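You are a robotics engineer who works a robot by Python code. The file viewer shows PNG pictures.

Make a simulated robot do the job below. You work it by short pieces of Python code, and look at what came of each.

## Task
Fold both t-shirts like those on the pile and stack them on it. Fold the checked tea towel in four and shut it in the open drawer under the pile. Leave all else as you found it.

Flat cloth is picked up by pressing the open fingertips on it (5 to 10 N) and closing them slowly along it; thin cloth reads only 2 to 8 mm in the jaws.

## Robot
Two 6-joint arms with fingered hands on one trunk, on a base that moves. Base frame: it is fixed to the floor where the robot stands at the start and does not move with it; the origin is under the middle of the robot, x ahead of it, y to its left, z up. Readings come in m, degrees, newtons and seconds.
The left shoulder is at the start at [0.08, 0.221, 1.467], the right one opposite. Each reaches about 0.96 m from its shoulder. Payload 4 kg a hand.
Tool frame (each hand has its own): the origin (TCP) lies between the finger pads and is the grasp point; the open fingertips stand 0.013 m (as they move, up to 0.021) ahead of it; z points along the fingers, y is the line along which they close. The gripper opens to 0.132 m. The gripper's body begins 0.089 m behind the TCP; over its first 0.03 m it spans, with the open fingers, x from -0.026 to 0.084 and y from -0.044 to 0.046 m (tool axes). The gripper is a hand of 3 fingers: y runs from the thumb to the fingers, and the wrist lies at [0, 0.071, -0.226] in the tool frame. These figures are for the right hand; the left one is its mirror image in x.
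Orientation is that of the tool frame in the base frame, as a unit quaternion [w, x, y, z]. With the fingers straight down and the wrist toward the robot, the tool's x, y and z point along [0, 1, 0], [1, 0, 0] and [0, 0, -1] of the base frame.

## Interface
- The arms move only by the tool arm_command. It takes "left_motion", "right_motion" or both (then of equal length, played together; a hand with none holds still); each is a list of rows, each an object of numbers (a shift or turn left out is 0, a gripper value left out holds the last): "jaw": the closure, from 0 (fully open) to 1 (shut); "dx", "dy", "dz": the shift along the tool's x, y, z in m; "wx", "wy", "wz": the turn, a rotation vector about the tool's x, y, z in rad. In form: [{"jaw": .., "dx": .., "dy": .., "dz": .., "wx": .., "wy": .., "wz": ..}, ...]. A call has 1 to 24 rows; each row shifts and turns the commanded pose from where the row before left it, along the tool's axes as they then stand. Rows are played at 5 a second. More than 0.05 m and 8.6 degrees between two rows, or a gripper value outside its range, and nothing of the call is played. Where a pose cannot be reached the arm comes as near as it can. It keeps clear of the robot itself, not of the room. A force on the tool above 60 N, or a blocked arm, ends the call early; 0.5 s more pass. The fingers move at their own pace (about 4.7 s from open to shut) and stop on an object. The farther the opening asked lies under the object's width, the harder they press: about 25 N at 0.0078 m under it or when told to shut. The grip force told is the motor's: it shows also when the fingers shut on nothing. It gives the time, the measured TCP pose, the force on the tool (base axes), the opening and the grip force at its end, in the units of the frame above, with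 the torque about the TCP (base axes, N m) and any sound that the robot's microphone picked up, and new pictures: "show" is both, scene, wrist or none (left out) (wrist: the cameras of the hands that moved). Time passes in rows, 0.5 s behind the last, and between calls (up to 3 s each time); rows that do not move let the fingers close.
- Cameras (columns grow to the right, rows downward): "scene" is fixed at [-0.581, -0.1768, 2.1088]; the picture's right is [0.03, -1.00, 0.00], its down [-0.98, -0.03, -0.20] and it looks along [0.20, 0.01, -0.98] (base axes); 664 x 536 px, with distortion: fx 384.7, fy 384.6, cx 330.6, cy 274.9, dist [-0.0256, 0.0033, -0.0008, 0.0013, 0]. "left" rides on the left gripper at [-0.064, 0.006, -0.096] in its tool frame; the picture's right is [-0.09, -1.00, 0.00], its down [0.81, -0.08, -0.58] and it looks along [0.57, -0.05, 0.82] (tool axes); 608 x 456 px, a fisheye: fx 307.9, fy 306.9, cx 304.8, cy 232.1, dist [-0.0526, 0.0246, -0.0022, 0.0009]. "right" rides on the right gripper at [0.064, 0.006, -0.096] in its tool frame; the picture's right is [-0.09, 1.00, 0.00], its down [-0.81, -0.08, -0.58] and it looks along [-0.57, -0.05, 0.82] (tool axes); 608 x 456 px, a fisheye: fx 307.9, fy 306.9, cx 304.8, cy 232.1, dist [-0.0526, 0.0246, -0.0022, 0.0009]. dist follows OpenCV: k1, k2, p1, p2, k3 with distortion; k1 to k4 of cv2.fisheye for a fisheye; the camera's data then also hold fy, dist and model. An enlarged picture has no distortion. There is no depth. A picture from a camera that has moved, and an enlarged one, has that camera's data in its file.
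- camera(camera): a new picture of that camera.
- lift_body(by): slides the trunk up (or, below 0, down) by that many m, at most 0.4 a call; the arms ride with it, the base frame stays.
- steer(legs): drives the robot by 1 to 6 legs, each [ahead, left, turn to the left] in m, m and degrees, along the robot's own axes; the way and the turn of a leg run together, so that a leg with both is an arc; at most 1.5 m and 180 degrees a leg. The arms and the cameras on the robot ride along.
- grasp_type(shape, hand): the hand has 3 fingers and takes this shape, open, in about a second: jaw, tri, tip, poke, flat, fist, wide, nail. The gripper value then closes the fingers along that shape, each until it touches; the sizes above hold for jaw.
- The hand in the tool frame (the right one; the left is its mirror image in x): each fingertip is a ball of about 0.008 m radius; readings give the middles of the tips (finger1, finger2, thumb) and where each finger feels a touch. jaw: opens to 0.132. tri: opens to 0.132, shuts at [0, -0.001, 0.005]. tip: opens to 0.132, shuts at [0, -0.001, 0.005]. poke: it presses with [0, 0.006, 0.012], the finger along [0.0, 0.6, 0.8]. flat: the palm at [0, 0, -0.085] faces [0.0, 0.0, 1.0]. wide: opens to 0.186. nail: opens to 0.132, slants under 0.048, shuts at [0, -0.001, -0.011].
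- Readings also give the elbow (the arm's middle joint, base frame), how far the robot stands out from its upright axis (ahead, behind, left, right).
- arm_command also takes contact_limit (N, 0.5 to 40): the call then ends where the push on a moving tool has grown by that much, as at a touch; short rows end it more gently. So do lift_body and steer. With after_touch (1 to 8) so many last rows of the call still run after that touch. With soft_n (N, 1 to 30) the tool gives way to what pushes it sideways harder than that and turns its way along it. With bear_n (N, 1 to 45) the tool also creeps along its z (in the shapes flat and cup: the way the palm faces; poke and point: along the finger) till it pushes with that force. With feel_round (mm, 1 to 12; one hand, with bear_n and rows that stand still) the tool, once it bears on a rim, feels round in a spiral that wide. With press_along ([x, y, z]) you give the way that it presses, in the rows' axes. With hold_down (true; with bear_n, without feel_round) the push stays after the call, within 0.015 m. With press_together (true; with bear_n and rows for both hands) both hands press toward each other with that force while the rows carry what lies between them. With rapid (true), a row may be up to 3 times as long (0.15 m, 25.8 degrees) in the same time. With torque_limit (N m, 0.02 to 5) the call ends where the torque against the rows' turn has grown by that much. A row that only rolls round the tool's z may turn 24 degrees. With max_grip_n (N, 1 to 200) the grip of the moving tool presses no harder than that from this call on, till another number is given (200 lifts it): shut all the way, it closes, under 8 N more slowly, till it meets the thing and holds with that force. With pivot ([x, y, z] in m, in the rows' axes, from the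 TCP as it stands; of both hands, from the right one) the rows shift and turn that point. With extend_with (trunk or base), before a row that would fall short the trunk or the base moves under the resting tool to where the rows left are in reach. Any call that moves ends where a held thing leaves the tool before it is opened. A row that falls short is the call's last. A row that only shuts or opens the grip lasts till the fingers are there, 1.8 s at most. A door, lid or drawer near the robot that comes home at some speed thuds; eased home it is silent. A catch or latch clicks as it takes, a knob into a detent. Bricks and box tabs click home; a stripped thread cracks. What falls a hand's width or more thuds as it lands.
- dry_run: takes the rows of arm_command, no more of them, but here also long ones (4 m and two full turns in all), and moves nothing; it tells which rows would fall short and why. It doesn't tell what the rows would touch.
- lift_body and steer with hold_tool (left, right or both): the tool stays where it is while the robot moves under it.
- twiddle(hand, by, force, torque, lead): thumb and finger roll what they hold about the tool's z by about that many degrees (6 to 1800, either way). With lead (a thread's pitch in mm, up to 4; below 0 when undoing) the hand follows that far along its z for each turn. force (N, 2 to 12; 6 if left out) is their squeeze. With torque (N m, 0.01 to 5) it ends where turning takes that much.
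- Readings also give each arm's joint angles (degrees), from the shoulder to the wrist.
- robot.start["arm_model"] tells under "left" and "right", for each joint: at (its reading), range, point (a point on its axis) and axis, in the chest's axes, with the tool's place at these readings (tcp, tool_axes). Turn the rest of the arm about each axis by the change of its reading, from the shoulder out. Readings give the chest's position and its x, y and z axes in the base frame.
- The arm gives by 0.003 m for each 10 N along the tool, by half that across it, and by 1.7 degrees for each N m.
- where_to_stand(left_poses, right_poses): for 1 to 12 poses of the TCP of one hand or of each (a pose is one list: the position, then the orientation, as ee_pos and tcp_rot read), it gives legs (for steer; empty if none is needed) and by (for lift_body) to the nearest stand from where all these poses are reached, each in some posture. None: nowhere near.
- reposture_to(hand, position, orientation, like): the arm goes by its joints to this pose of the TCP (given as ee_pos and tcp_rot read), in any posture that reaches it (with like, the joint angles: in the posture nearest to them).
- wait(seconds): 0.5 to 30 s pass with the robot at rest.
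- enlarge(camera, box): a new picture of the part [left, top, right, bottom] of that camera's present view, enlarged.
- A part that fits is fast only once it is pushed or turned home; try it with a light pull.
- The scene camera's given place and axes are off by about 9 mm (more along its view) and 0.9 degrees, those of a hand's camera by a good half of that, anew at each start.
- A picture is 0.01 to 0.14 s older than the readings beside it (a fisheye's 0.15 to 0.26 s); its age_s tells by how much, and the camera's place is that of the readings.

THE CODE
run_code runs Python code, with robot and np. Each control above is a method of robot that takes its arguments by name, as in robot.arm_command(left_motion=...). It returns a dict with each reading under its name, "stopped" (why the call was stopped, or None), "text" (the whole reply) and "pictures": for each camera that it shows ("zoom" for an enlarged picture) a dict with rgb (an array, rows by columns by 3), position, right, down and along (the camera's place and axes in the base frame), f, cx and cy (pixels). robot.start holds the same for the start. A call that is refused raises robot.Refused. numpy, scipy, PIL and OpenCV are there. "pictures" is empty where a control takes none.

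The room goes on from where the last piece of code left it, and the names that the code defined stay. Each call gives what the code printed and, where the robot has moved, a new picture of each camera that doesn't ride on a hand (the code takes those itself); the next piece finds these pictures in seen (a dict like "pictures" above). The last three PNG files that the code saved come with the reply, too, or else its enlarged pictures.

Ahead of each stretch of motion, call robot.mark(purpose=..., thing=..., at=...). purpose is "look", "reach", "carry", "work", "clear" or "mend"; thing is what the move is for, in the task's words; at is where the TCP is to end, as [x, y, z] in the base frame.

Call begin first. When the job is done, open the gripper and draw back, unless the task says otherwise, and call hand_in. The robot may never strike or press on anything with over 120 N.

Request:
begin()

```text
The code runs in /workdir/runs/start0.
time_s: 0.0
left_ee_pos: [0.3273, 0.094, 0.7317]
left_tcp_rot: [-0.001, 0.707, 0.707, -0.001]
left_force: [0.0, 0.0, 0.0]
left_ft_torque: [0.0, 0.0, 0.0]
left_finger_gap: 0.1318
left_finger_force: 0.1
left_shape: jaw
left_fingertips: [[-0.0119, 0.0735, 0.0047], [0.0126, 0.0744, 0.005], [0.0008, -0.0741, 0.0034]]
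left_joint angles: [-21.8, -2.2, 0.0, 75.9, 14.8, -110.9, 22.4]
left_elbow: [0.102, 0.212, 1.091]
right_ee_pos: [0.372, -0.1852, 0.7417]
right_tcp_rot: [-0.001, 0.707, 0.707, 0.0]
right_force: [0.0, 0.0, 0.0]
right_ft_torque: [0.0, 0.0, 0.0]
right_finger_gap: 0.1318
right_finger_force: 0.1
right_shape: jaw
right_fingertips: [[0.0123, 0.0743, 0.0047], [-0.0124, 0.0736, 0.0054], [-0.0001, -0.0751, 0.0038]]
right_joint angles: [-5.6, 0.7, 0.0, 74.5, 4.0, -115.0, 6.0]
right_elbow: [0.122, -0.217, 1.092]
trunk travel left (down, up): [-0.719, 0.121]
robot x, y, heading: [-0.0011, 0.0023, 0.3]
stands out: [0.5, 0.29, 0.31, 0.3]
chest position: [0.0023, -0.0002, 1.4665]
chest axes: [[1.0, 0.0, -0.0016], [0.0, 1.0, 0.0002], [0.0016, -0.0002, 1.0]]
at 0 s; pictures: scene
```

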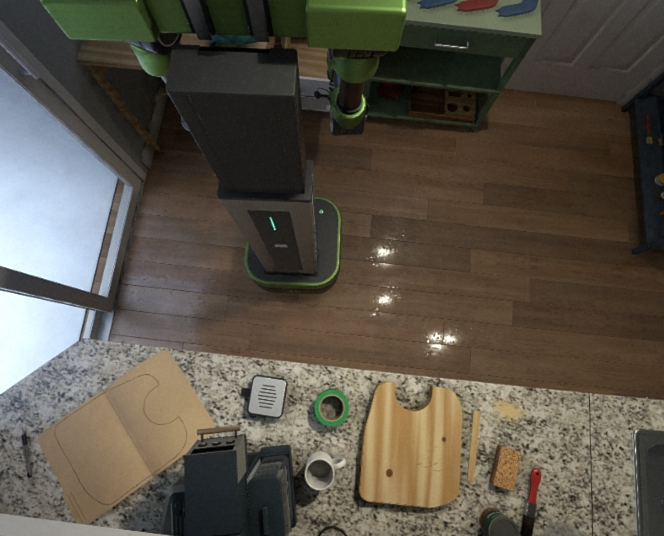

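```python
from PIL import Image
import json
print(robot.start.keys())
print(robot.start['text'])
print(robot.start['arm_model'])
def save(p,name): Image.fromarray(np.asarray(p['rgb']).astype('uint8')).save(name)
for c in ['left','right']:
    r=robot.camera(camera=c)
    p=r['pictures'][c]
    print({k:v for k,v in p.items() if k!='rgb'})
    save(p,c+'.png')
r=robot.enlarge(camera='scene',box=[40,0,440,200])
p=r['pictures']['zoom']; print({k:v for k,v in p.items() if k!='rgb'}); save(p,'z.png')
```

```text
dict_keys(['stopped', 'text', 'time_s', 'left_ee_pos', 'left_tcp_rot', 'left_force', 'left_ft_torque', 'left_finger_gap', 'left_finger_force', 'left_shape', 'left_fingertips', 'left_joint angles', 'left_elbow', 'right_ee_pos', 'right_tcp_rot', 'right_force', 'right_ft_torque', 'right_finger_gap', 'right_finger_force', 'right_shape', 'right_fingertips', 'right_joint angles', 'right_elbow', 'trunk travel left (down, up)', 'robot x, y, heading', 'stands out', 'chest position', 'chest axes', 'pictures', 'arm_model'])
time_s: 0.0
left_ee_pos: [0.3273, 0.094, 0.7317]
left_tcp_rot: [-0.001, 0.707, 0.707, -0.001]
left_force: [0.0, 0.0, 0.0]
left_ft_torque: [0.0, 0.0, 0.0]
left_finger_gap: 0.1318
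left_finger_force: 0.1
left_shape: jaw
left_fingertips: [[-0.0119, 0.0735, 0.0047], [0.0126, 0.0744, 0.005], [0.0008, -0.0741, 0.0034]]
left_joint angles: [-21.8, -2.2, 0.0, 75.9, 14.8, -110.9, 22.4]
left_elbow: [0.102, 0.212, 1.091]
right_ee_pos: [0.372, -0.1852, 0.7417]
right_tcp_rot: [-0.001, 0.707, 0.707, 0.0]
right_force: [0.0, 0.0, 0.0]
right_ft_torque: [0.0, 0.0, 0.0]
right_finger_gap: 0.1318
right_finger_force: 0.1
right_shape: jaw
right_fingertips: [[0.0123, 0.0743, 0.0047], [-0.0124, 0.0736, 0.0054], [-0.0001, -0.0751, 0.0038]]
right_joint angles: [-5.6, 0.7, 0.0, 74.5, 4.0, -115.0, 6.0]
right_elbow: [0.122, -0.217, 1.092]
trunk travel left (down, up): [-0.719, 0.121]
robot x, y, heading: [-0.0011, 0.0023, 0.3]
stands out: [0.5, 0.29, 0.31, 0.3]
chest position: [0.0023, -0.0002, 1.4665]
chest axes: [[1.0, 0.0, -0.0016], [0.0, 1.0, 0.0002], [0.0016, -0.0002, 1.0]]
{'left': {'at': [-21.82, -2.18, 0.0, 75.86, 14.78, -110.95, 22.4], 'range': [[-107.0, 107.0], [-66.0, 124.0], [0.0, 0.0], [2.0, 147.0], [-164.0, 164.0], [-115.0, 115.0], [-172.0, 172.0]], 'point': [[0.0775, 0.2211, 0.1038], [0.0777, 0.2211, 0.0002], [0.0739, 0.2226, -0.1122], [0.1003, 0.2122, -0.3759], [0.188, 0.1771, -0.4429], [0.3953, 0.0942, -0.5079], [0.3504, 0.0942, -0.5616]], 'axis': [[-0.0016, 0.0002, 1.0], [-0.3716, -0.9284, -0.0004], [0.0, 0.0, 0.0], [-0.3716, -0.9284, -0.0004], [-0.8914, 0.3567, 0.2795], [-0.2931, -0.9243, 0.2446], [0.6414, -0.0004, 0.7672]], 'slides': [False, False, False, False, False, False, False], 'tcp': [0.325, 0.0942, -0.7337], 'tool_axes': [[0.0008, 1.0, -0.0002], [1.0, -0.0008, 0.0018], [0.0018, -0.0002, -1.0]]}, 'right': {'at': [-5.61, 0.67, 0.0, 74.53, 4.03, -115.01, 5.97], 'range': [[-107.0, 107.0], [-66.0, 124.0], [0.0, 0.0], [2.0, 147.0], [-164.0, 164.0], [-115.0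, 115.0], [-172.0, 172.0]], 'point': [[0.0775, -0.2206, 0.1039], [0.0777, -0.2206, 0.0003], [0.0792, -0.2205, -0.1122], [0.1204, -0.2165, -0.3742], [0.2162, -0.2071, -0.4387], [0.44, -0.1851, -0.4977], [0.3951, -0.1851, -0.5514]], 'axis': [[0.0016, -0.0002, -1.0], [0.0978, -0.9952, 0.0003], [0.0, 0.0, 0.0], [0.0978, -0.9952, 0.0003], [0.9626, 0.0945, -0.2539], [0.0798, -0.9945, -0.0677], [-0.6416, 0.0008, -0.767]], 'slides': [False, False, False, False, False, False, False], 'tcp': [0.3697, -0.1849, -0.7234], 'tool_axes': [[0.0, 1.0, 0.001], [1.0, 0.0, 0.0016], [0.0016, 0.001, -1.0]]}}
{'position': array([0.3324, 0.03  , 0.8281]), 'right': array([-0.9959, -0.0911,  0.0016]), 'down': array([-0.0736,  0.8152,  0.5745]), 'along': array([-0.0537,  0.5719, -0.8186]), 'f': 307.9, 'cx': 304.8, 'cy': 232.1, 'fy': 306.9, 'dist': array([-0.0526,  0.0246, -0.0022,  0.0009]), 'model': 'fisheye', 'age_s': 0.187}
{'position': array([ 0.3778, -0.1219,  0.8385]), 'right': array([ 0.9956, -0.0935, -0.0018]), 'down': array([-0.0754, -0.8144,  0.5754]), 'along': array([-0.0553, -0.5727, -0.8179]), 'f': 307.9, 'cx': 304.8, 'cy': 232.1, 'fy': 306.9, 'dist': array([-0.0526,  0.0246, -0.0022,  0.0009]), 'model': 'fisheye', 'age_s': 0.167}
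{'position': array([-0.581 , -0.1768,  2.1088]), 'right': array([ 0.0275, -0.9996,  0.    ]), 'down': array([-0.9787, -0.027 , -0.2035]), 'along': array([ 0.2034,  0.0056, -0.9791]), 'f': 624.1, 'cx': 484.7, 'cy': 462.4, 'age_s': 0.114}
at 0 s; pictures: left.png, right.png, z.png
```

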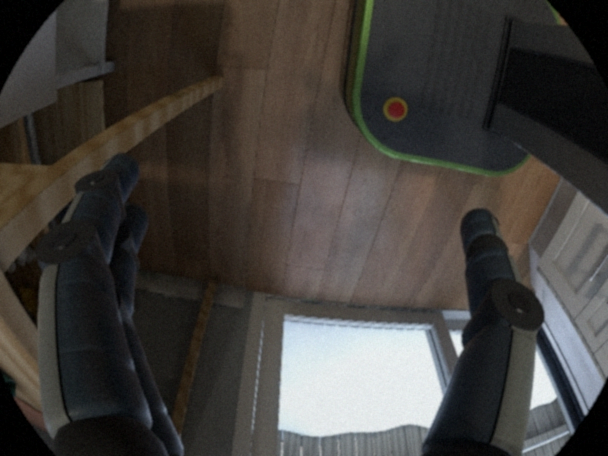

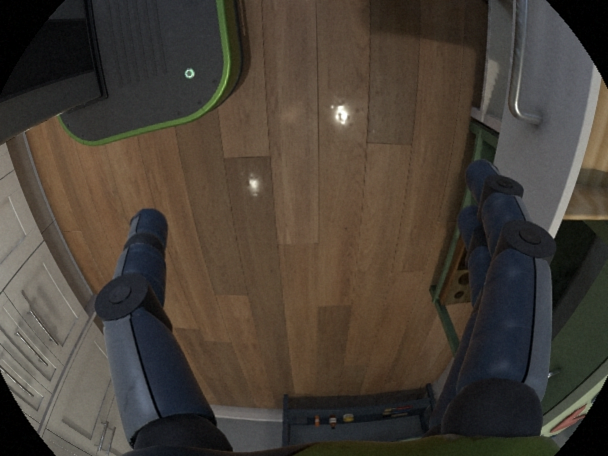

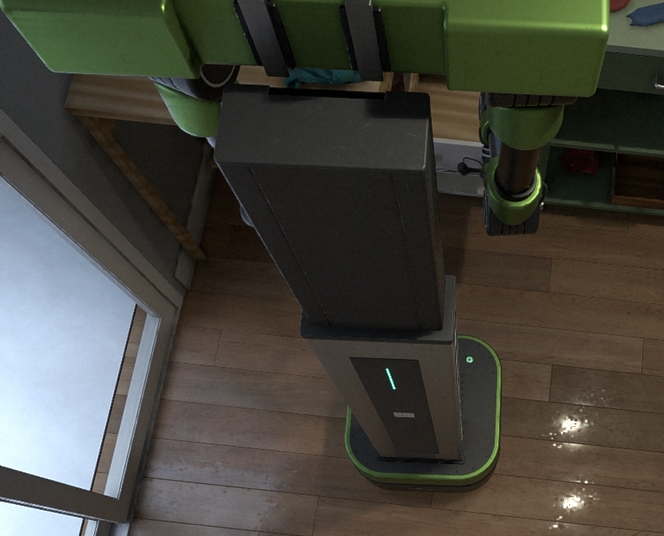

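```python
r=robot.enlarge(camera='scene',box=[300,0,560,140])
p=r['pictures']['zoom']; save(p,'z1.png')
r=robot.enlarge(camera='scene',box=[60,0,320,140])
p=r['pictures']['zoom']; save(p,'z2.png')
```

```text
at 0 s; pictures: z1.png, z2.png
```

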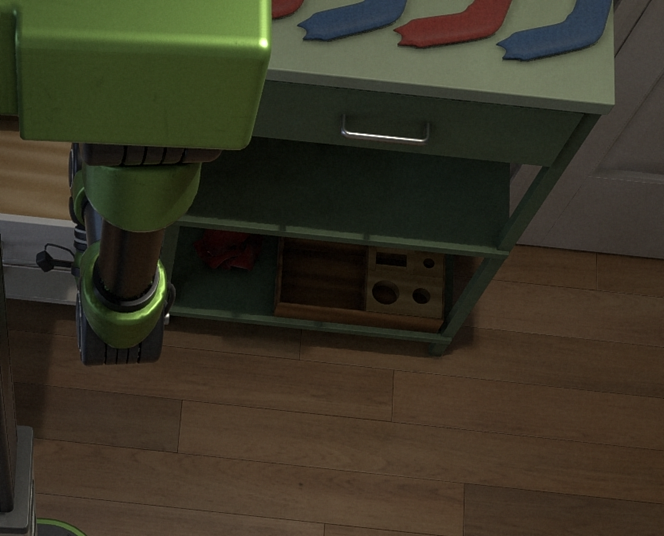

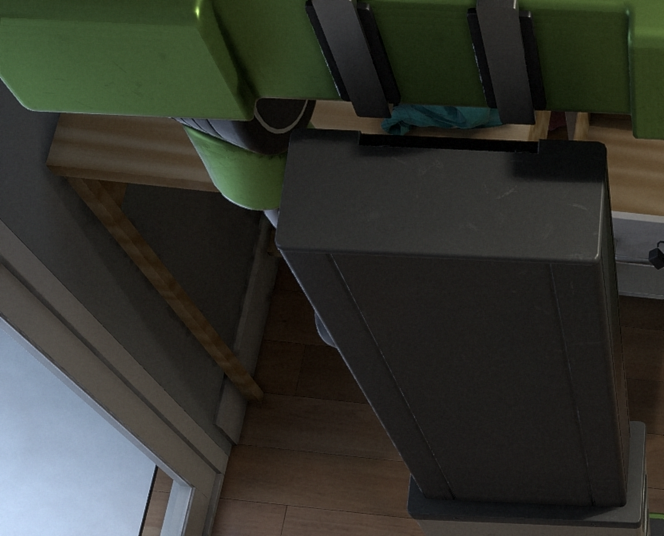

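```python
import cv2
from scipy.spatial.transform import Rotation as Rot, Slerp
np.set_printoptions(precision=4,suppress=True,linewidth=150)
def ray(p,u,v):
    K=np.array([[p['f'],0,p['cx']],[0,p.get('fy',p['f']),p['cy']],[0,0,1.]])
    pt=np.array([[[u,v]]],float)
    if p.get('model')=='fisheye':
        xy=cv2.fisheye.undistortPoints(pt,K,np.array(p['dist'],float))[0,0]
    elif 'dist' in p:
        xy=cv2.undistortPoints(pt,K,np.array(p['dist'],float))[0,0]
    else:
        xy=[(u-p['cx'])/p['f'],(v-p['cy'])/p['f']]
    d=xy[0]*np.array(p['right'])+xy[1]*np.array(p['down'])+np.array(p['along'])
    return d/np.linalg.norm(d)
def atz(p,u,v,z):
    d=ray(p,u,v); o=np.array(p['position']); return o+d*(z-o[2])/d[2]
def atx(p,u,v,x):
    d=ray(p,u,v); o=np.array(p['position']); return o+d*(x-o[0])/d[0]
def proj(p,P):
    P=np.atleast_2d(np.array(P,float))
    Rm=np.array([p['right'],p['down'],p['along']])
    Q=(P-np.array(p['position']))@Rm.T
    f=p['f'];fy=p.get('fy',f)
    if p.get('model')=='fisheye':
        r=np.hypot(Q[:,0],Q[:,1])+1e-12; th=np.arctan2(r,Q[:,2]); k=p['dist']
        td=th*(1+k[0]*th**2+k[1]*th**4+k[2]*th**6+k[3]*th**8)
        td=np.where(th>1.5,10,td)
        return np.stack([f*td*Q[:,0]/r+p['cx'],fy*td*Q[:,1]/r+p['cy']],1)
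    x=Q[:,0]/Q[:,2];y=Q[:,1]/Q[:,2]
    if 'dist' in p:
        k1,k2,p1,p2,k3=p['dist']; r2=x*x+y*y; g=1+k1*r2+k2*r2**2+k3*r2**3
        x,y=x*g+2*p1*x*y+p2*(r2+2*x*x), y*g+p1*(r2+2*y*y)+2*p2*x*y
    return np.stack([f*x+p['cx'],fy*y+p['cy']],1)
def tri(*obs):
    A=np.zeros((3,3));b=np.zeros(3);rs=[]
    for p,u,v in obs:
        d=ray(p,u,v);o=np.array(p['position']);M=np.eye(3)-np.outer(d,d);A+=M;b+=M@o;rs.append((M,o))
    X=np.linalg.solve(A,b)
    return X,[round(float(np.linalg.norm(M@(X-o))),4) for M,o in rs]
S0=robot.start['pictures']['scene']
L0=robot.camera(camera='left')['pictures']['left'];R0=robot.camera(camera='right')['pictures']['right']
print('left leg foot',atz(S0,160,154,0))
foot=atz(S0,160,154,0)
print('corner top',atx(S0,79,64,foot[0]-0.03))
print('L0 feet',atz(L0,222,82,0),atz(L0,210,285,0))
print('cart foot',atz(S0,473,135,0))
f2=atz(S0,473,135,0)
print('cart top',atx(S0,540,38,f2[0]))
print('drawer unit bottom', atz(S0,325,118,0))
```

```text
left leg foot [0.5741 0.887  0.    ]
corner top [0.5441 0.8813 0.7769]
L0 feet [0.5449 0.1359 0.    ] [0.6279 0.8974 0.    ]
cart foot [ 0.7505 -1.0068  0.    ]
cart top [ 0.7505 -1.0251  0.7405]
drawer unit bottom [ 0.8398 -0.1027  0.    ]
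at 0 s; pictures: none, as the robot has not moved
```

```python
from scipy.optimize import least_squares
AM=robot.start['arm_model']
def q2R(q): return Rot.from_quat([q[1],q[2],q[3],q[0]]).as_matrix()
def R2q(R): 
    q=Rot.from_matrix(R).as_quat(); return [float(q[3]),float(q[0]),float(q[1]),float(q[2])]
def rotv(v): return cv2.Rodrigues(np.array(v,float))[0]
def logR(R): return Rot.from_matrix(R).as_rotvec()
def Rz(d): return rotv([0,0,np.radians(d)])
def Ry(d): return rotv([0,np.radians(d),0])
def Rx(d): return rotv([np.radians(d),0,0])
RD=np.array([[0,1,0],[1,0,0],[0,0,-1.]])
def fk(h,q,full=False):
    m=AM[h];R=np.eye(3);t=np.zeros(3);pts=[]
    for i in range(7):
        a=np.array(m['axis'][i]);p=np.array(m['point'][i])
        pts.append(R@p+t)
        if i==2: continue
        Ri=rotv(a/np.linalg.norm(a)*np.radians(q[i]-m['at'][i]))
        t=R@(p-Ri@p)+t;R=R@Ri
    P=R@np.array(m['tcp'])+t; A=R@np.array(m['tool_axes']).T
    return (P,A,pts) if full else (P,A)
ST=dict(robot.start)
def upd(r):
    global ST
    for k,v in r.items():
        if k not in('pictures',): ST[k]=v
    return r
def chest(): return np.array(ST['chest position']),np.array(ST['chest axes']).T
def ik(h,P,R,q0=None,ch=None):
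    c,C=ch if ch is not None else chest()
    Pc=C.T@(np.array(P)-c);Rc=C.T@R
    idx=[0,1,3,4,5,6];rg=np.array(AM[h]['range'])[idx]
    q0=np.array(ST[h+'_joint angles'] if q0 is None else q0,float)
    def f(x):
        q=np.zeros(7);q[idx]=x;p,A=fk(h,q);return np.r_[(p-Pc),0.2*logR(A.T@Rc)]
    s=least_squares(f,np.clip(q0[idx],rg[:,0]+.01,rg[:,1]-.01),bounds=(rg[:,0],rg[:,1]),x_scale=50,max_nfev=60)
    q=np.zeros(7);q[idx]=s.x
    return q,float(np.linalg.norm(s.fun))
def pose(h): return np.array(ST[h+'_ee_pos']),q2R(ST[h+'_tcp_rot'])
for h in['left','right']:
    print(fk(h,ST[h+'_joint angles']),pose(h))
    print(fk(h,np.zeros(7),True))
for h,y in(('left',0.3),('right',-0.2)):
  for yaw in(0,45,90,135,180,-135,-90,-45):
    for pit in (0,30):
        R=Ry(-pit)@Rz(yaw)@RD
        q,e=ik(h,[0.55,y,1.15],R,q0=[0,20,0,90,0,-80,0])
        print(h,yaw,pit,q.round(),round(e,3))
```

```text
(array([ 0.3252,  0.0941, -0.7337]), array([[ 0.0001,  1.    ,  0.0028],
       [ 1.    , -0.0001, -0.0009],
       [-0.0009,  0.0028, -1.    ]])) (array([0.3273, 0.094 , 0.7317]), array([[ 0.    ,  1.    , -0.0028],
       [ 1.    ,  0.    ,  0.    ],
       [ 0.    , -0.0028, -1.    ]]))
(array([ 0.1702,  0.2209, -0.9349]), array([[-0.0001,  0.765 ,  0.6441],
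       [ 1.    ,  0.0002, -0.    ],
       [-0.0002,  0.6441, -0.765 ]]), [array([0.0775, 0.2211, 0.1038]), array([0.0777, 0.2211, 0.0002]), array([ 0.0779,  0.221 , -0.1123]), array([ 0.1163,  0.221 , -0.3747]), array([ 0.0785,  0.221 , -0.4842]), array([ 0.0789,  0.221 , -0.7167]), array([ 0.079 ,  0.2209, -0.7867])])
(array([ 0.37  , -0.1851, -0.7234]), array([[ 0.0005,  1.    ,  0.0018],
       [ 1.    , -0.0005,  0.0002],
       [ 0.0002,  0.0018, -1.    ]])) (array([ 0.372 , -0.1852,  0.7417]), array([[ 0.    ,  1.    , -0.0014],
       [ 1.    ,  0.    ,  0.0014],
       [ 0.0014, -0.0014, -1.    ]]))
(array([ 0.1701, -0.2207, -0.9348]), array([[-0.    ,  0.765 ,  0.6441],
       [ 1.    ,  0.0001, -0.0001],
       [-0.0001,  0.6441, -0.765 ]]), [array([ 0.0775, -0.2206,  0.1039]), array([ 0.0777, -0.2206,  0.0003]), array([ 0.0779, -0.2206, -0.1122]), array([ 0.1162, -0.2206, -0.3747]), array([ 0.0785, -0.2207, -0.4842]), array([ 0.0789, -0.2207, -0.7167]), array([ 0.079 , -0.2207, -0.7867])])
left 0 0 [   9.    4.    0.  122.  -12. -115.  -19.] 0.194
left 0 30 [  11.    2.    0.  129.   -1. -115.  -12.] 0.101
left 45 0 [  15.   12.    0.  117.   43. -115.   67.] 0.163
left 45 30 [  17.    6.    0.  127.   35. -115.   45.] 0.08
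left 90 0 [  19.   22.    0.  111.   55. -115.  111.] 0.07
left 90 30 [  23.   15.    0.  124.   55. -115.   92.] 0.001
left 135 0 [  17.   24.    0.  115.   38. -113.  142.] 0.0
left 135 30 [ 22.   6.   0. 131.  46. -87. 124.] 0.0
left 180 0 [  11.   21.    0.  122.    8. -103.  172.] 0.004
left 180 30 [ 15.   0.   0. 135.  15. -67. 169.] 0.0
left -135 0 [   4.   22.    0.  119.  -26. -107. -154.] 0.0
left -135 30 [   5.    3.    0.  135.  -23.  -77. -140.] 0.0
left -90 0 [   0.   24.    0.  112.  -50. -115. -124.] 0.033
left -90 30 [   1.   11.    0.  129.  -41. -105. -104.] 0.0
left -45 0 [   1.   18.    0.  113.  -54. -115.  -90.] 0.125
left -45 30 [   5.    9.    0.  128.  -33. -115.  -65.] 0.055
right 0 0 [  -2.    2.    0.  124.    3. -115.    5.] 0.197
right 0 30 [  -3.    1.    0.  130.    0. -115.    3.] 0.102
right 45 0 [  -9.   13.    0.  117.  -48. -115.  -77.] 0.15
right 45 30 [  -9.    6.    0.  129.  -35. -115.  -53.] 0.071
right 90 0 [ -13.   22.    0.  113.  -54. -115. -116.] 0.057
right 90 30 [ -14.   13.    0.  127.  -51. -112.  -96.] 0.0
right 135 0 [ -10.   23.    0.  118.  -34. -111. -146.] 0.0
right 135 30 [ -13.    4.    0.  134.  -38.  -83. -129.] 0.0
right 180 0 [  -3.   20.    0.  123.   -0. -103.  172.] 0.037
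right 180 30 [  1.  -2.   0. 137.   8. -64. 172.] 0.028
right -135 0 [   4.   22.    0.  119.   31. -109.  150.] 0.0
right -135 30 [  5.   3.   0. 135.  32. -80. 133.] 0.0
right -90 0 [   7.   22.    0.  113.   52. -115.  120.] 0.047
right -90 30 [   8.   12.    0.  129.   47. -109.   99.] 0.0
right -45 0 [   5.   15.    0.  116.   51. -115.   83.] 0.14
right -45 30 [   3.    7.    0.  129.   34. -115.   58.] 0.064
at 0 s; pictures: none, as the robot has not moved
```

```python
def ori(yaw,pit=0,pdir=0):
    # yaw about vertical, then fingers tilted by pit toward azimuth pdir
    return Rz(pdir)@Ry(-pit)@Rz(-pdir)@Rz(yaw)@RD
def interp(a,b,t):
    return a[0]+(b[0]-a[0])*t, a[1]@rotv(logR(a[1].T@b[1])*t)
def sample(starts,wps,step=0.04,rstep=7.5,smooth=True,nmin=None):
    """wps: dict hand-> list of (pos,R[,jaw]); returns dict hand-> list of (pos,R,jaw)"""
    hs=list(wps);K=len(wps[hs[0]]);out={h:[] for h in hs}
    prev={h:starts[h] for h in hs}
    for k in range(K):
        n=1
        for h in hs:
            w=wps[h][k];b=(np.array(w[0],float),w[1])
            st=step[k] if isinstance(step,(list,tuple)) else step
            n=max(n,int(np.ceil(np.linalg.norm(b[0]-prev[h][0])/st-1e-6)),int(np.ceil(np.degrees(np.linalg.norm(logR(prev[h][1].T@b[1])))/rstep-1e-6)))
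        if nmin is not None: n=max(n,nmin[k] if isinstance(nmin,(list,tuple)) else nmin)
        for h in hs:
            w=wps[h][k];b=(np.array(w[0],float),w[1]);j=w[2] if len(w)>2 else None
            for i in range(1,n+1):
                p,R=interp(prev[h],b,i/n);out[h].append([p,R,j])
            prev[h]=b
    if smooth:
        for h in hs:
            o=out[h];P=np.array([starts[h][0]]+[x[0] for x in o])
            if len(P)>3:
                Q=P.copy();Q[1:-1]=0.25*P[:-2]+0.5*P[1:-1]+0.25*P[2:]
                for i,x in enumerate(o): x[0]=Q[i+1]
    return out
def torows(start,seq):
    rows=[];p,R=start
    for P,A,j in seq:
        d=R.T@(P-p);w=logR(R.T@A)
        r=dict(dx=float(d[0]),dy=float(d[1]),dz=float(d[2]),wx=float(w[0]),wy=float(w[1]),wz=float(w[2]))
        if j is not None: r['jaw']=float(j)
        rows.append(r);p,R=P,A
    return rows
def check(h,seq,q0=None,ch=None,verbose=False):
    q=np.array(ST[h+'_joint angles'] if q0 is None else q0,float);worst=0;mj=0;Q=[]
    for P,A,j in seq:
        q2,e=ik(h,P,A,q,ch);worst=max(worst,e);mj=max(mj,np.abs(q2-q).max());q=q2;Q.append(q)
        if verbose: print(P,q.round(),round(e,4))
    return round(worst,4),round(mj,1),q.round(),np.min(Q,0).round(),np.max(Q,0).round()
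def brief(r):
    s=f"t={r.get('time_s')} stopped={r.get('stopped')}"
    for h in('left','right'):
        if h+'_ee_pos' in r: s+=f"\n {h} p={r[h+'_ee_pos']} F={r[h+'_force']} gap={r[h+'_finger_gap']} gf={r[h+'_finger_force']} q={r[h+'_joint angles']}"
    print(s)
def plan(left=None,right=None,**kw):
    wps={h:w for h,w in(('left',left),('right',right)) if w is not None}
    starts={h:pose(h) for h in wps}
    return starts,sample(starts,wps,**kw)
def play(starts,seqs,verbose=True,**kw):
    rows={h:torows(starts[h],seqs[h]) for h in seqs}
    n=len(next(iter(rows.values())));nc=int(np.ceil(n/24));sz=int(np.ceil(n/nc));r=None
    for i in range(0,n,sz):
        r=upd(robot.arm_command(**{h+'_motion':rows[h][i:i+sz] for h in rows},**kw))
        if r['stopped']: print('STOP',r['stopped']);break
    if verbose: brief(r)
    return r
def dry(starts,seqs):
    rows={h:torows(starts[h],seqs[h])[:24] for h in seqs}
    print(robot.dry_run(**{h+'_motion':rows[h] for h in rows})['text'])
print('drawer front top', [atz(R0,560,200,z) for z in (0.6,0.7,0.75)], [atz(R0,598,50,z) for z in (0.6,0.7,0.75)])
st,sq=plan(left=[([0.36,0.16,0.90],ori(30,28)),([0.55,0.42,1.22],ori(90,55))],
           right=[([0.38,-0.19,0.90],ori(-30,28)),([0.55,-0.18,1.22],ori(-90,55))],step=0.045)
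for h in sq: print(len(sq[h]),check(h,sq[h]))
dry(st,sq)
```

```text
drawer front top [array([ 0.6676, -0.2703,  0.6   ]), array([ 0.5461, -0.2081,  0.7   ]), array([ 0.4853, -0.177 ,  0.75  ])] [array([ 0.6856, -0.0866,  0.6   ]), array([ 0.5565, -0.1014,  0.7   ]), array([ 0.492 , -0.1088,  0.75  ])]
17 (0.013, np.float64(10.3), array([  43.,   16.,    0.,  123.,   72., -109.,   70.]), array([ -19.,  -23.,    0.,   86.,   16., -115.,   25.]), array([  43.,   16.,    0.,  132.,   72., -105.,   70.]))
17 (0.0028, np.float64(10.1), array([  6.,   3.,   0., 141.,  45., -92.,  87.]), array([  -4.,  -20.,    0.,   85.,    7., -115.,   10.]), array([  9.,   3.,   0., 141.,  47., -92.,  87.]))
left hand would fall short: row 10, 11, 12 (row 10: joint 5 at its end (1 is at the shoulder); short by 0.022 m and 3.0 degrees; another posture of the arm reaches the last pose; with extend_with the robot looks for a place from which the rows are in reach)
left fingertips at the last pose, as now bent (base frame): [[0.559, 0.494, 1.228], [0.546, 0.494, 1.208], [0.552, 0.345, 1.219]]
right fingertips at the last pose, as now bent (base frame): [[0.56, -0.254, 1.228], [0.546, -0.254, 1.208], [0.552, -0.105, 1.218]]
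at 0 s; pictures: scene
```

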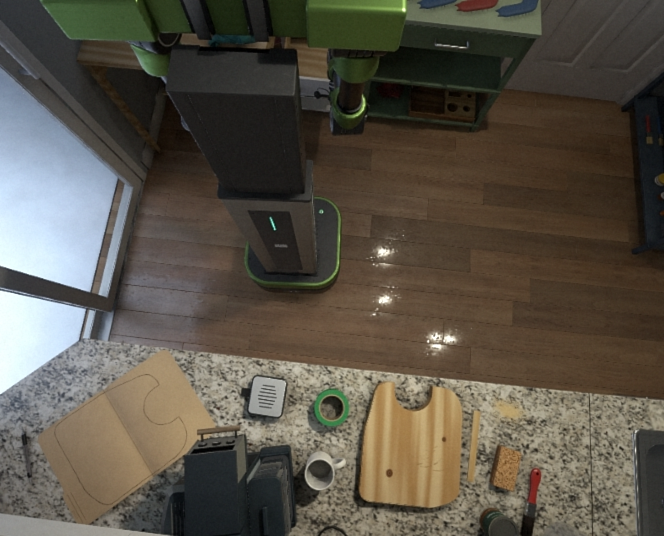

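```python
st,sq=plan(left=[([0.36,0.16,0.91],ori(40,38)),([0.55,0.40,1.22],ori(90,60))],
           right=[([0.38,-0.19,0.91],ori(-35,33)),([0.55,-0.18,1.22],ori(-90,55))],step=0.045)
res={h:check(h,sq[h]) for h in sq};print(res)
if max(v[0] for v in res.values())<0.003:
    robot.mark(purpose='look',thing='t-shirts, tea towel, pile and drawer',at=[0.55,0.40,1.22])
    r=play(st,sq)
    robot.wait(seconds=0.5) if False else None
    L1=robot.camera(camera='left')['pictures']['left'];R1=robot.camera(camera='right')['pictures']['right']
    save(L1,'l.png');save(R1,'r.png')
```

```text
{'left': (0.0, np.float64(9.1), array([  42.,   11.,    0.,  126.,   72., -104.,   66.]), array([ -19.,  -30.,    0.,   85.,   16., -111.,   25.]), array([ 42.,  11.,   0., 134.,  72., -89.,  66.])), 'right': (0.0014, np.float64(8.4), array([  6.,   3.,   0., 141.,  45., -92.,  87.]), array([  -4.,  -23.,    0.,   83.,    7., -115.,    9.]), array([  9.,   3.,   0., 141.,  46., -92.,  87.]))}
t=2.8 stopped=None
 left p=[0.4018, 0.2144, 0.9802] F=[-1.9, -0.2, -0.6] gap=0.1318 gf=0.0 q=[15.3, -26.0, 0.0, 132.6, 34.6, -99.7, 31.1]
 right p=[0.4303, -0.1866, 1.0038] F=[-1.1, -3.7, -2.0] gap=0.1318 gf=0.0 q=[6.8, -18.6, 0.0, 132.8, 34.2, -104.4, 44.4]
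at 3 s; pictures: scene, l.png, r.png
```

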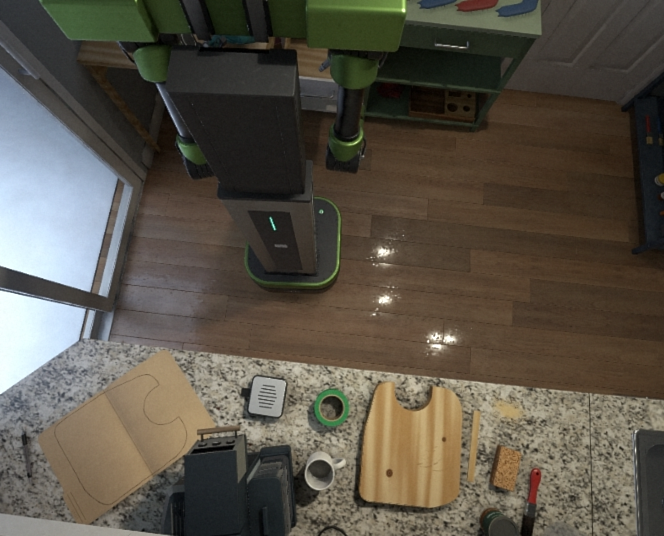

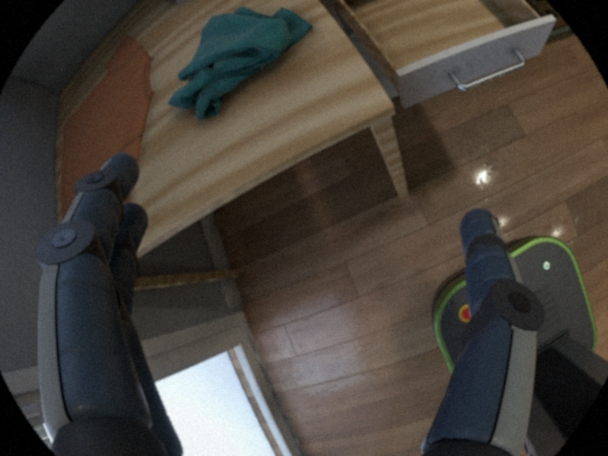

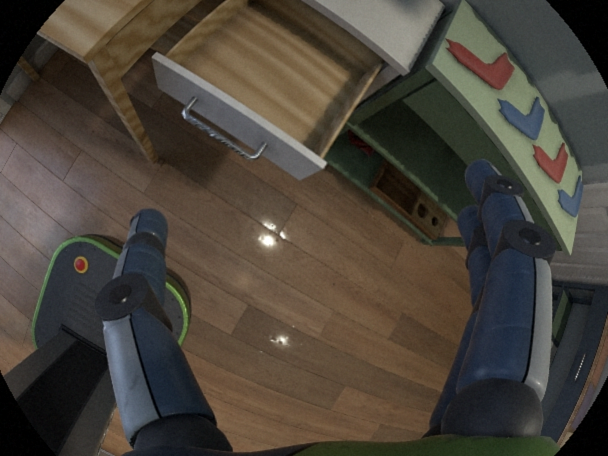

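```python
print(r['text']); print(len(sq['left']))
for h in sq:
    for x in sq[h]: print(h,x[0])
```

```text
time_s: 2.8
left_ee_pos: [0.4018, 0.2144, 0.9802]
left_tcp_rot: [0.351, 0.316, 0.875, 0.11]
left_force: [-1.9, -0.2, -0.6]
left_ft_torque: [0.01, -0.26, 0.04]
left_finger_gap: 0.1318
left_finger_force: 0.0
left_shape: jaw
left_fingertips: [[-0.0119, 0.0735, 0.0047], [0.0126, 0.0744, 0.005], [0.0008, -0.0741, 0.0034]]
left_joint angles: [15.3, -26.0, 0.0, 132.6, 34.6, -99.7, 31.1]
left_elbow: [-0.045, 0.186, 1.113]
left hand out of reach, approached as far as the arm can: row 11 (row 11: the arm would meet the robot's body; short by 0.033 m and 4.0 degrees)
right_ee_pos: [0.4303, -0.1866, 1.0038]
right_tcp_rot: [0.096, 0.886, 0.317, 0.324]
right_force: [-1.1, -3.7, -2.0]
right_ft_torque: [0.59, -0.35, 0.26]
right_finger_gap: 0.1318
right_finger_force: 0.0
right_shape: jaw
right_fingertips: [[0.0123, 0.0743, 0.0047], [-0.0124, 0.0736, 0.0054], [-0.0001, -0.0751, 0.0038]]
right_joint angles: [6.8, -18.6, 0.0, 132.8, 34.2, -104.4, 44.4]
right_elbow: [-0.003, -0.211, 1.099]
left joints allow a turn about the tool's z of: [220.0, 0.0]
right joints allow a turn about the tool's z of: [110.0, -30.0]
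trunk travel left (down, up): [-0.719, 0.121]
robot x, y, heading: [-0.0011, 0.0023, 0.3]
stands out: [0.49, 0.29, 0.34, 0.3]
chest position: [0.0006, 0.0, 1.4665]
chest axes: [[1.0, 0.0, -0.0004], [0.0, 1.0, 0.0], [0.0004, 0.0, 1.0]]
18
left [0.3314 0.1022 0.754 ]
left [0.3355 0.1105 0.7763]
left [0.3396 0.1187 0.7986]
left [0.3437 0.127  0.8209]
left [0.3477 0.1353 0.8431]
left [0.3518 0.1435 0.8654]
left [0.3559 0.1517 0.8877]
left [0.3637 0.1639 0.9122]
left [0.379 0.184 0.941]
left [0.398 0.208 0.972]
left [0.417 0.232 1.003]
left [0.436 0.256 1.034]
left [0.455 0.28  1.065]
left [0.474 0.304 1.096]
left [0.493 0.328 1.127]
left [0.512 0.352 1.158]
left [0.531 0.376 1.189]
left [0.55 0.4  1.22]
right [ 0.373  -0.1858  0.7627]
right [ 0.374  -0.1864  0.7838]
right [ 0.375  -0.187   0.8048]
right [ 0.376  -0.1876  0.8258]
right [ 0.377  -0.1882  0.8469]
right [ 0.378  -0.1888  0.8679]
right [ 0.379  -0.1894  0.889 ]
right [ 0.384  -0.1896  0.9125]
right [ 0.397 -0.189  0.941]
right [ 0.414 -0.188  0.972]
right [ 0.431 -0.187  1.003]
right [ 0.448 -0.186  1.034]
right [ 0.465 -0.185  1.065]
right [ 0.482 -0.184  1.096]
right [ 0.499 -0.183  1.127]
right [ 0.516 -0.182  1.158]
right [ 0.533 -0.181  1.189]
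right [ 0.55 -0.18  1.22]
at 3 s; pictures: none, as the robot has not moved
```

```python
def dry(starts,seqs,pr=True):
    n=len(next(iter(seqs.values())))
    k=int(np.ceil(n/24)); idx=list(range(k-1,n,k))
    if idx[-1]!=n-1: idx.append(n-1)
    idx=idx[-24:]
    rows={h:torows(starts[h],[seqs[h][i] for i in idx]) for h in seqs}
    t=robot.dry_run(**{h+'_motion':rows[h] for h in rows})['text']
    ok='fall short' not in t
    if pr and not ok: print(t)
    return ok
def play(starts,seqs,verbose=True,force=False,**kw):
    if not force and not dry(starts,seqs): raise RuntimeError('dry run fails')
    rows={h:torows(starts[h],seqs[h]) for h in seqs}
    n=len(next(iter(rows.values())));nc=int(np.ceil(n/24));sz=int(np.ceil(n/nc));r=None
    for i in range(0,n,sz):
        r=upd(robot.arm_command(**{h+'_motion':rows[h][i:i+sz] for h in rows},**kw))
        bad=[l for l in r['text'].split('\n') if 'out of reach' in l or 'short' in l]
        if r['stopped'] or bad: print('STOP',r['stopped'],bad);r['bad']=True;break
    if verbose: brief(r)
    return r
def cam(h): return robot.camera(camera=h)['pictures'][h]
La,Ra=L1,R1
st,sq=plan(left=[([0.52,0.30,1.05],ori(65,48)),([0.66,0.44,1.22],ori(90,52))],
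           right=[([0.53,-0.18,1.08],ori(-65,46)),([0.66,-0.12,1.22],ori(-90,52))],step=0.045)
res={h:check(h,sq[h]) for h in sq};print(res)
r=play(st,sq)
L1=cam('left');R1=cam('right')
save(L1,'l.png');save(R1,'r.png')
```

```text
{'left': (0.0, np.float64(5.7), array([  36.,   29.,    0.,  103.,   64., -103.,   67.]), array([  19.,  -20.,    0.,  103.,   38., -108.,   33.]), array([  36.,   29.,    0.,  131.,   64., -103.,   67.])), 'right': (0.0, np.float64(5.3), array([ -4.,  18.,   0., 121.,  37., -86.,  91.]), array([  -4.,  -15.,    0.,  121.,   36., -104.,   49.]), array([  6.,  18.,   0., 132.,  39., -86.,  91.]))}
left hand would fall short: row 1, 2 (row 1: the arm would meet the robot's body; short by 0.038 m and 3.0 degrees; another posture of the arm reaches the last pose; with extend_with the robot looks for a place from which the rows are in reach)
left fingertips at the last pose, as now bent (base frame): [[0.671, 0.514, 1.225], [0.656, 0.514, 1.207], [0.663, 0.365, 1.217]]
right fingertips at the last pose, as now bent (base frame): [[0.671, -0.195, 1.226], [0.656, -0.194, 1.207], [0.663, -0.046, 1.218]]
Traceback (most recent call last):
  File "code8", line 27, in <module>
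    r=play(st,sq)
  File "code8", line 13, in play
    if not force and not dry(starts,seqs): raise RuntimeError('dry run fails')
                                           ^^^^^^^^^^^^^^^^^^^^^^^^^^^^^^^^^^^
RuntimeError: dry run fails
at 3 s; pictures: scene
```

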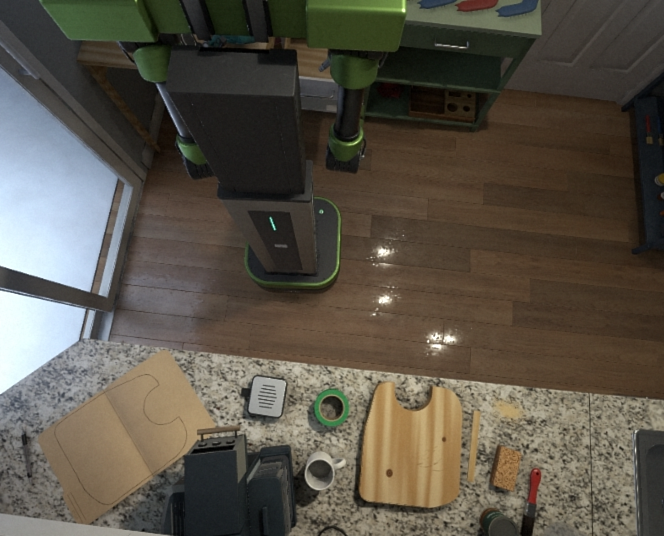

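```python
st,sq=plan(left=[([0.52,0.23,1.02],ori(58,46)),([0.66,0.44,1.22],ori(90,52))],
           right=[([0.53,-0.18,1.08],ori(-60,46)),([0.66,-0.12,1.22],ori(-90,52))],step=0.045)
res={h:check(h,sq[h]) for h in sq};print(res)
r=play(st,sq)
L1=cam('left');R1=cam('right')
save(L1,'l.png');save(R1,'r.png')
```

```text
{'left': (0.0, np.float64(6.4), array([  36.,   29.,    0.,  103.,   64., -103.,   67.]), array([  13.,  -20.,    0.,  103.,   36., -107.,   36.]), array([  36.,   29.,    0.,  130.,   64., -100.,   67.])), 'right': (0.0, np.float64(5.2), array([ -4.,  18.,   0., 121.,  37., -86.,  91.]), array([  -4.,  -13.,    0.,  121.,   35., -104.,   49.]), array([  6.,  18.,   0., 132.,  39., -86.,  91.]))}
t=6.4 stopped=None
 left p=[0.6602, 0.4405, 1.2185] F=[-2.0, -0.2, -0.5] gap=0.1318 gf=0.1 q=[36.0, 29.0, 0.0, 103.2, 64.4, -103.7, 67.6]
 right p=[0.6598, -0.1199, 1.22] F=[-0.9, -5.0, -1.8] gap=0.1318 gf=0.0 q=[-4.1, 17.9, 0.0, 122.3, 37.1, -86.7, 90.7]
at 6 s; pictures: scene, l.png, r.png
```

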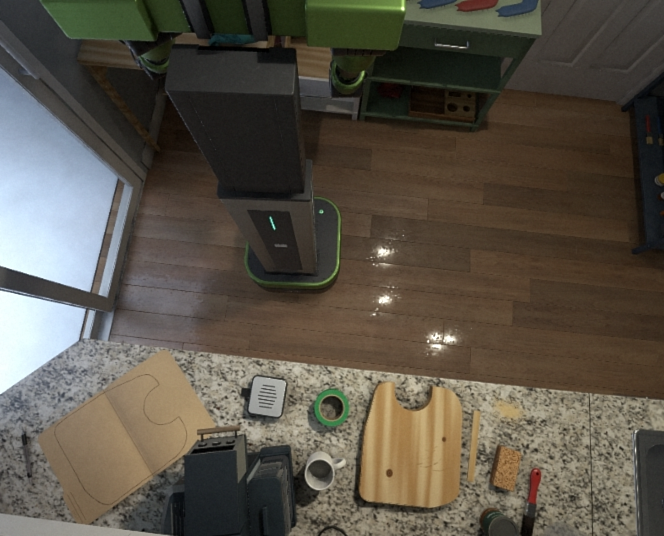

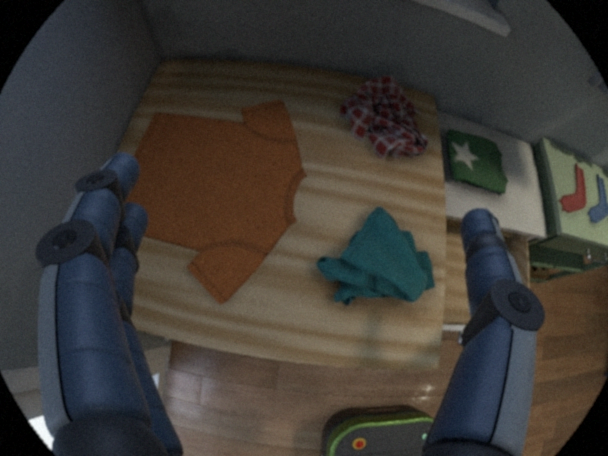

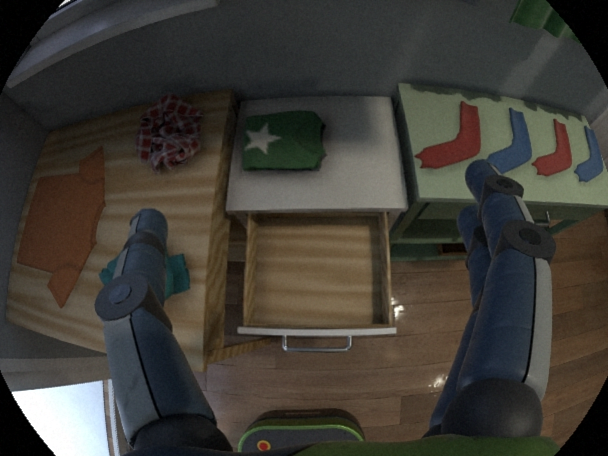

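```python
def zoom(h,box,name=None,gain=1.0):
    p=robot.enlarge(camera=h,box=[int(b) for b in box])['pictures']['zoom']
    if name:
        a=np.asarray(p['rgb']).astype(float)/255
        Image.fromarray((np.clip(a*gain,0,1)**0.8*255).astype('uint8')).save(name)
    return p
Zp=zoom('right',[225,90,345,190],'pile.png',1.5)
Zo=zoom('left',[100,70,340,320],'orange.png',1.6)
Zt=zoom('left',[300,190,450,320],'teal.png',1.8)
print({k:v for k,v in Zp.items() if k!='rgb'},Zp['rgb'].shape)
print({k:v for k,v in L1.items() if k!='rgb'})
print({k:v for k,v in R1.items() if k!='rgb'})
```

```text
{'position': array([ 0.6226, -0.1265,  1.3299]), 'right': array([-0.0555, -0.9956, -0.0753]), 'down': array([-0.9543,  0.0751, -0.2892]), 'along': array([ 0.2936,  0.0559, -0.9543]), 'f': 1398.7, 'cx': 407.2, 'cy': 764.6, 'age_s': 0.19} (608, 608, 3)
{'position': array([0.6228, 0.4466, 1.3282]), 'right': array([ 0.0532, -0.9957,  0.0767]), 'down': array([-0.9556, -0.0731, -0.2855]), 'along': array([ 0.2899, -0.0581, -0.9553]), 'f': 307.9, 'cx': 304.8, 'cy': 232.1, 'fy': 306.9, 'dist': array([-0.0526,  0.0246, -0.0022,  0.0009]), 'model': 'fisheye', 'age_s': 0.177}
{'position': array([ 0.6226, -0.1265,  1.3299]), 'right': array([-0.0555, -0.9956, -0.0753]), 'down': array([-0.9543,  0.0751, -0.2892]), 'along': array([ 0.2936,  0.0559, -0.9543]), 'f': 307.9, 'cx': 304.8, 'cy': 232.1, 'fy': 306.9, 'dist': array([-0.0526,  0.0246, -0.0022,  0.0009]), 'model': 'fisheye', 'age_s': 0.19}
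at 6 s; pictures: pile.png, orange.png, teal.png
```

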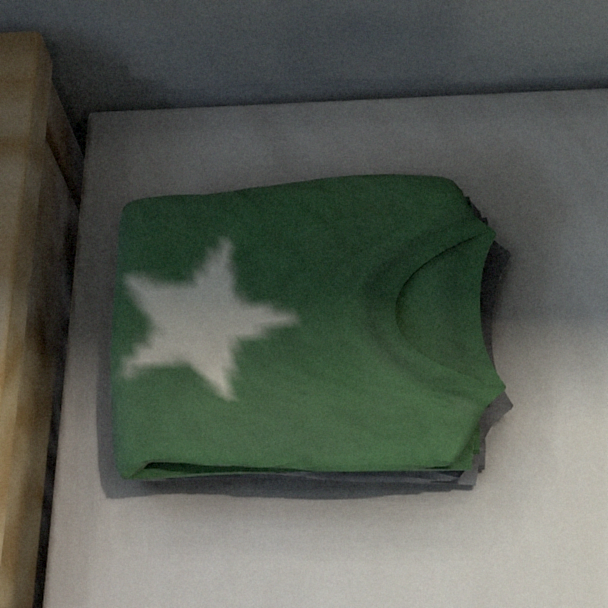

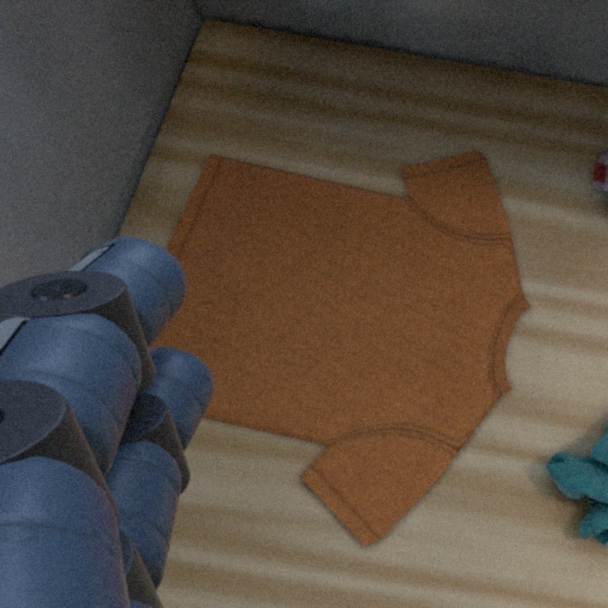

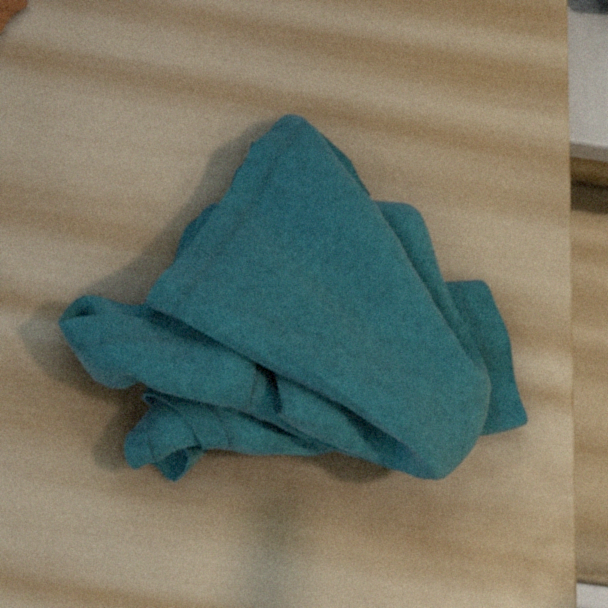

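```python
ZR=zoom('right',[0,80,250,380],'a.png',1.5)
ZL=zoom('left',[330,60,570,380],'b.png',1.8)
ZD=zoom('right',[210,80,420,370],'c.png',1.3)
```

```text
at 6 s; pictures: a.png, b.png, c.png
```

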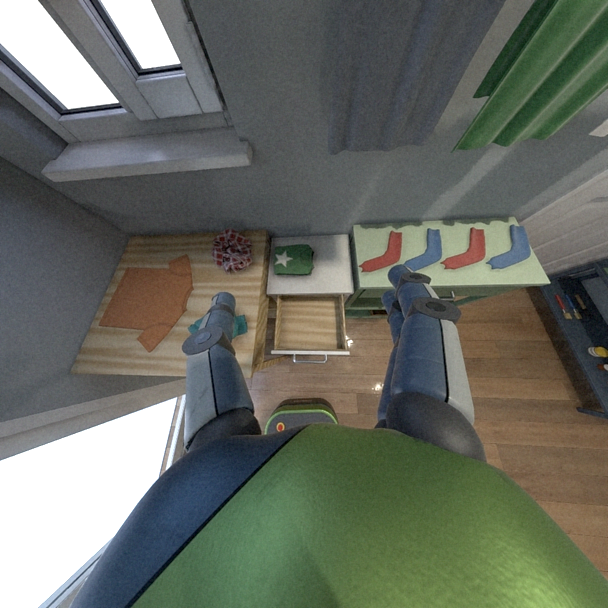

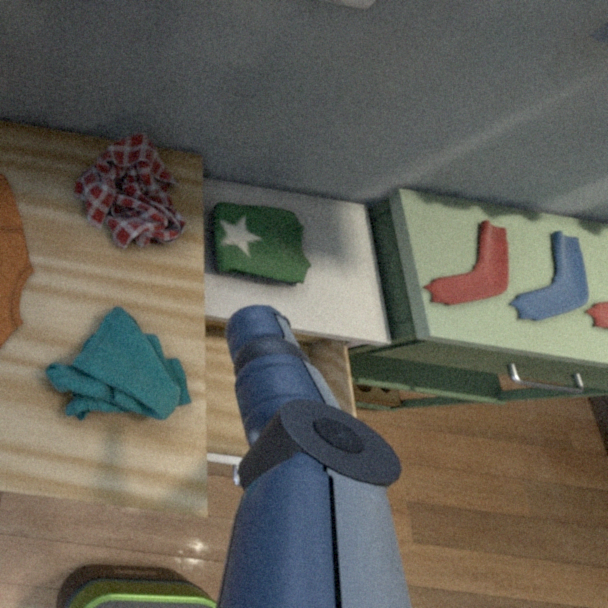

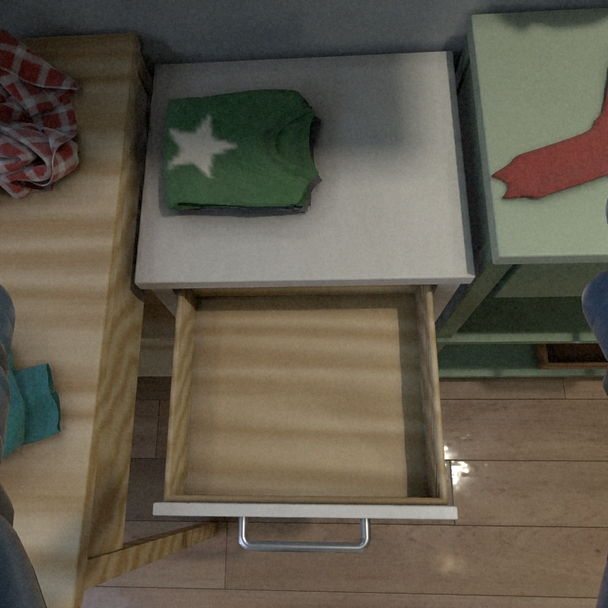

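```python
for n,a,b in [('tab NR',(L1,438,369),(R1,203,372)),('tab FR',(L1,435,95),(R1,232,89)),('sl near',(L1,222,303),(R1,61,307)),('sl near2',(L1,188,267),(R1,47,285)),
 ('sl far',(L1,282,100),(R1,102,146)),('hem far',(L1,156,112),(R1,40,178)),('chest FR',(ZL,366,204),(ZD,452,51)),('chest NR',(ZL,391,343),(ZD,475,276)),('star',(ZL,262,239),(ZD,238,146)),
 ('collar',(ZL,311,265),(ZD,322,179)),('pileNL',(ZL,216,272),(ZD,168,208)),('teal corner',(ZL,192,402),(ZD,60,432)),('tabFR',(ZL,204,156),(ZD,137,33)),
 ('drawer front R',(La,556,18),(ZD,457,512)),('drawer front L',(La,398,73),(ZD,153,510)),('drawer front R',(Ra,326,165),(ZD,457,512)),('drawer front L',(Ra,154,55),(ZD,153,510)),
 ('drawer front R bottom',(Ra,301,180),(La,541,53)),('handle R',(Ra,255,157),(ZD,364,546)),('handle L',(Ra,185,114),(ZD,243,546)),('leg',(La,404,198),(Ra,155,162))]:
    print(n,*tri(a,b))
def ortho(p,z,xr,yr,res=0.001,gain=1.5,grid=0.05,name=None,pts=None):
    xs=np.arange(xr[1],xr[0],-res);ys=np.arange(yr[1],yr[0],-res)
    Y,X=np.meshgrid(ys,xs);P=np.stack([X.ravel(),Y.ravel(),np.full(X.size,z)],1)
    uv=proj(p,P).astype('float32')
    im=cv2.remap(np.asarray(p['rgb']).astype('uint8'),uv[:,0].reshape(X.shape),uv[:,1].reshape(X.shape),cv2.INTER_CUBIC)
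    if gain!=1: im=(np.clip(im/255*gain,0,1)**0.85*255).astype('uint8')
    im=np.ascontiguousarray(im)
    if grid:
        ov=im.copy()
        for x in np.arange(np.ceil(xr[0]/grid)*grid,xr[1],grid):
            v=int(round((xr[1]-x)/res));cv2.line(ov,(0,v),(im.shape[1],v),(255,255,255),1)
        for y in np.arange(np.ceil(yr[0]/grid)*grid,yr[1],grid):
            u=int(round((yr[1]-y)/res));cv2.line(ov,(u,0),(u,im.shape[0]),(255,255,255),1)
        im=cv2.addWeighted(ov,0.22,im,0.78,0)
        for x in np.arange(np.ceil(xr[0]/grid)*grid,xr[1],grid):
            v=int(round((xr[1]-x)/res));cv2.putText(im,f'{x:.2f}',(2,v+4),0,0.38,(255,255,0),1,cv2.LINE_AA)
        for y in np.arange(np.ceil(yr[0]/grid)*grid,yr[1],grid):
            u=int(round((yr[1]-y)/res));cv2.putText(im,f'{y:.2f}',(u-14,12),0,0.38,(255,255,0),1,cv2.LINE_AA)
    if pts is not None:
        for q in pts: cv2.circle(im,(int((yr[1]-q[1])/res),int((xr[1]-q[0])/res)),4,(255,0,255),1)
    if name: Image.fromarray(im).save(name)
    return im
```

```text
tab NR [0.5247 0.1237 0.7583] [0.0011, 0.0011]
tab FR [1.2081 0.0756 0.7702] [0.0064, 0.0064]
sl near [0.6442 0.5582 0.7604] [0.0018, 0.0018]
sl near2 [0.7036 0.6322 0.7624] [0.0038, 0.0038]
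sl far [1.1102 0.4839 0.767 ] [0.0052, 0.0052]
hem far [1.0677 0.7961 0.7644] [0.0082, 0.0082]
chest FR [ 1.1795 -0.3428  0.7117] [0.0043, 0.0043]
chest NR [ 0.8509 -0.3223  0.7093] [0.0007, 0.0007]
star [ 1.041  -0.0518  0.7403] [0.0031, 0.0031]
collar [ 0.9904 -0.1527  0.7349] [0.0061, 0.0061]
pileNL [0.97   0.0417 0.7215] [0.0001, 0.0001]
teal corner [0.6956 0.1409 0.7696] [0.0016, 0.0016]
tabFR [1.209  0.0722 0.7676] [0.0045, 0.0045]
drawer front R [ 0.5854 -0.2731  0.679 ] [0.0059, 0.0059]
drawer front L [0.6105 0.0687 0.6804] [0.0, 0.0]
drawer front R [ 0.5903 -0.2702  0.6772] [0.0, 0.0]
drawer front L [0.6108 0.0683 0.6787] [0.0009, 0.0009]
drawer front R bottom [ 0.5759 -0.2672  0.577 ] [0.003, 0.003]
handle R [ 0.5562 -0.1691  0.6302] [0.0007, 0.0007]
handle L [ 0.5633 -0.0267  0.6263] [0.0016, 0.0016]
leg [ 0.5534  0.137  -0.0166] [0.0041, 0.0041]
at 6 s; pictures: none, as the robot has not moved
```

```python
ZT=0.762
ortho(L1,ZT,(0.48,1.26),(0.02,0.98),name='o1.png',gain=1.8)
ortho(ZD,0.73,(0.8,1.22),(-0.38,0.12),res=0.0006,name='o2.png',gain=1.4)
Zw=zoom('left',[335,70,435,170],'towel.png',2.0)
print(Zw['f'])
```

```text
1388.6
at 6 s; pictures: o1.png, o2.png, towel.png
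```

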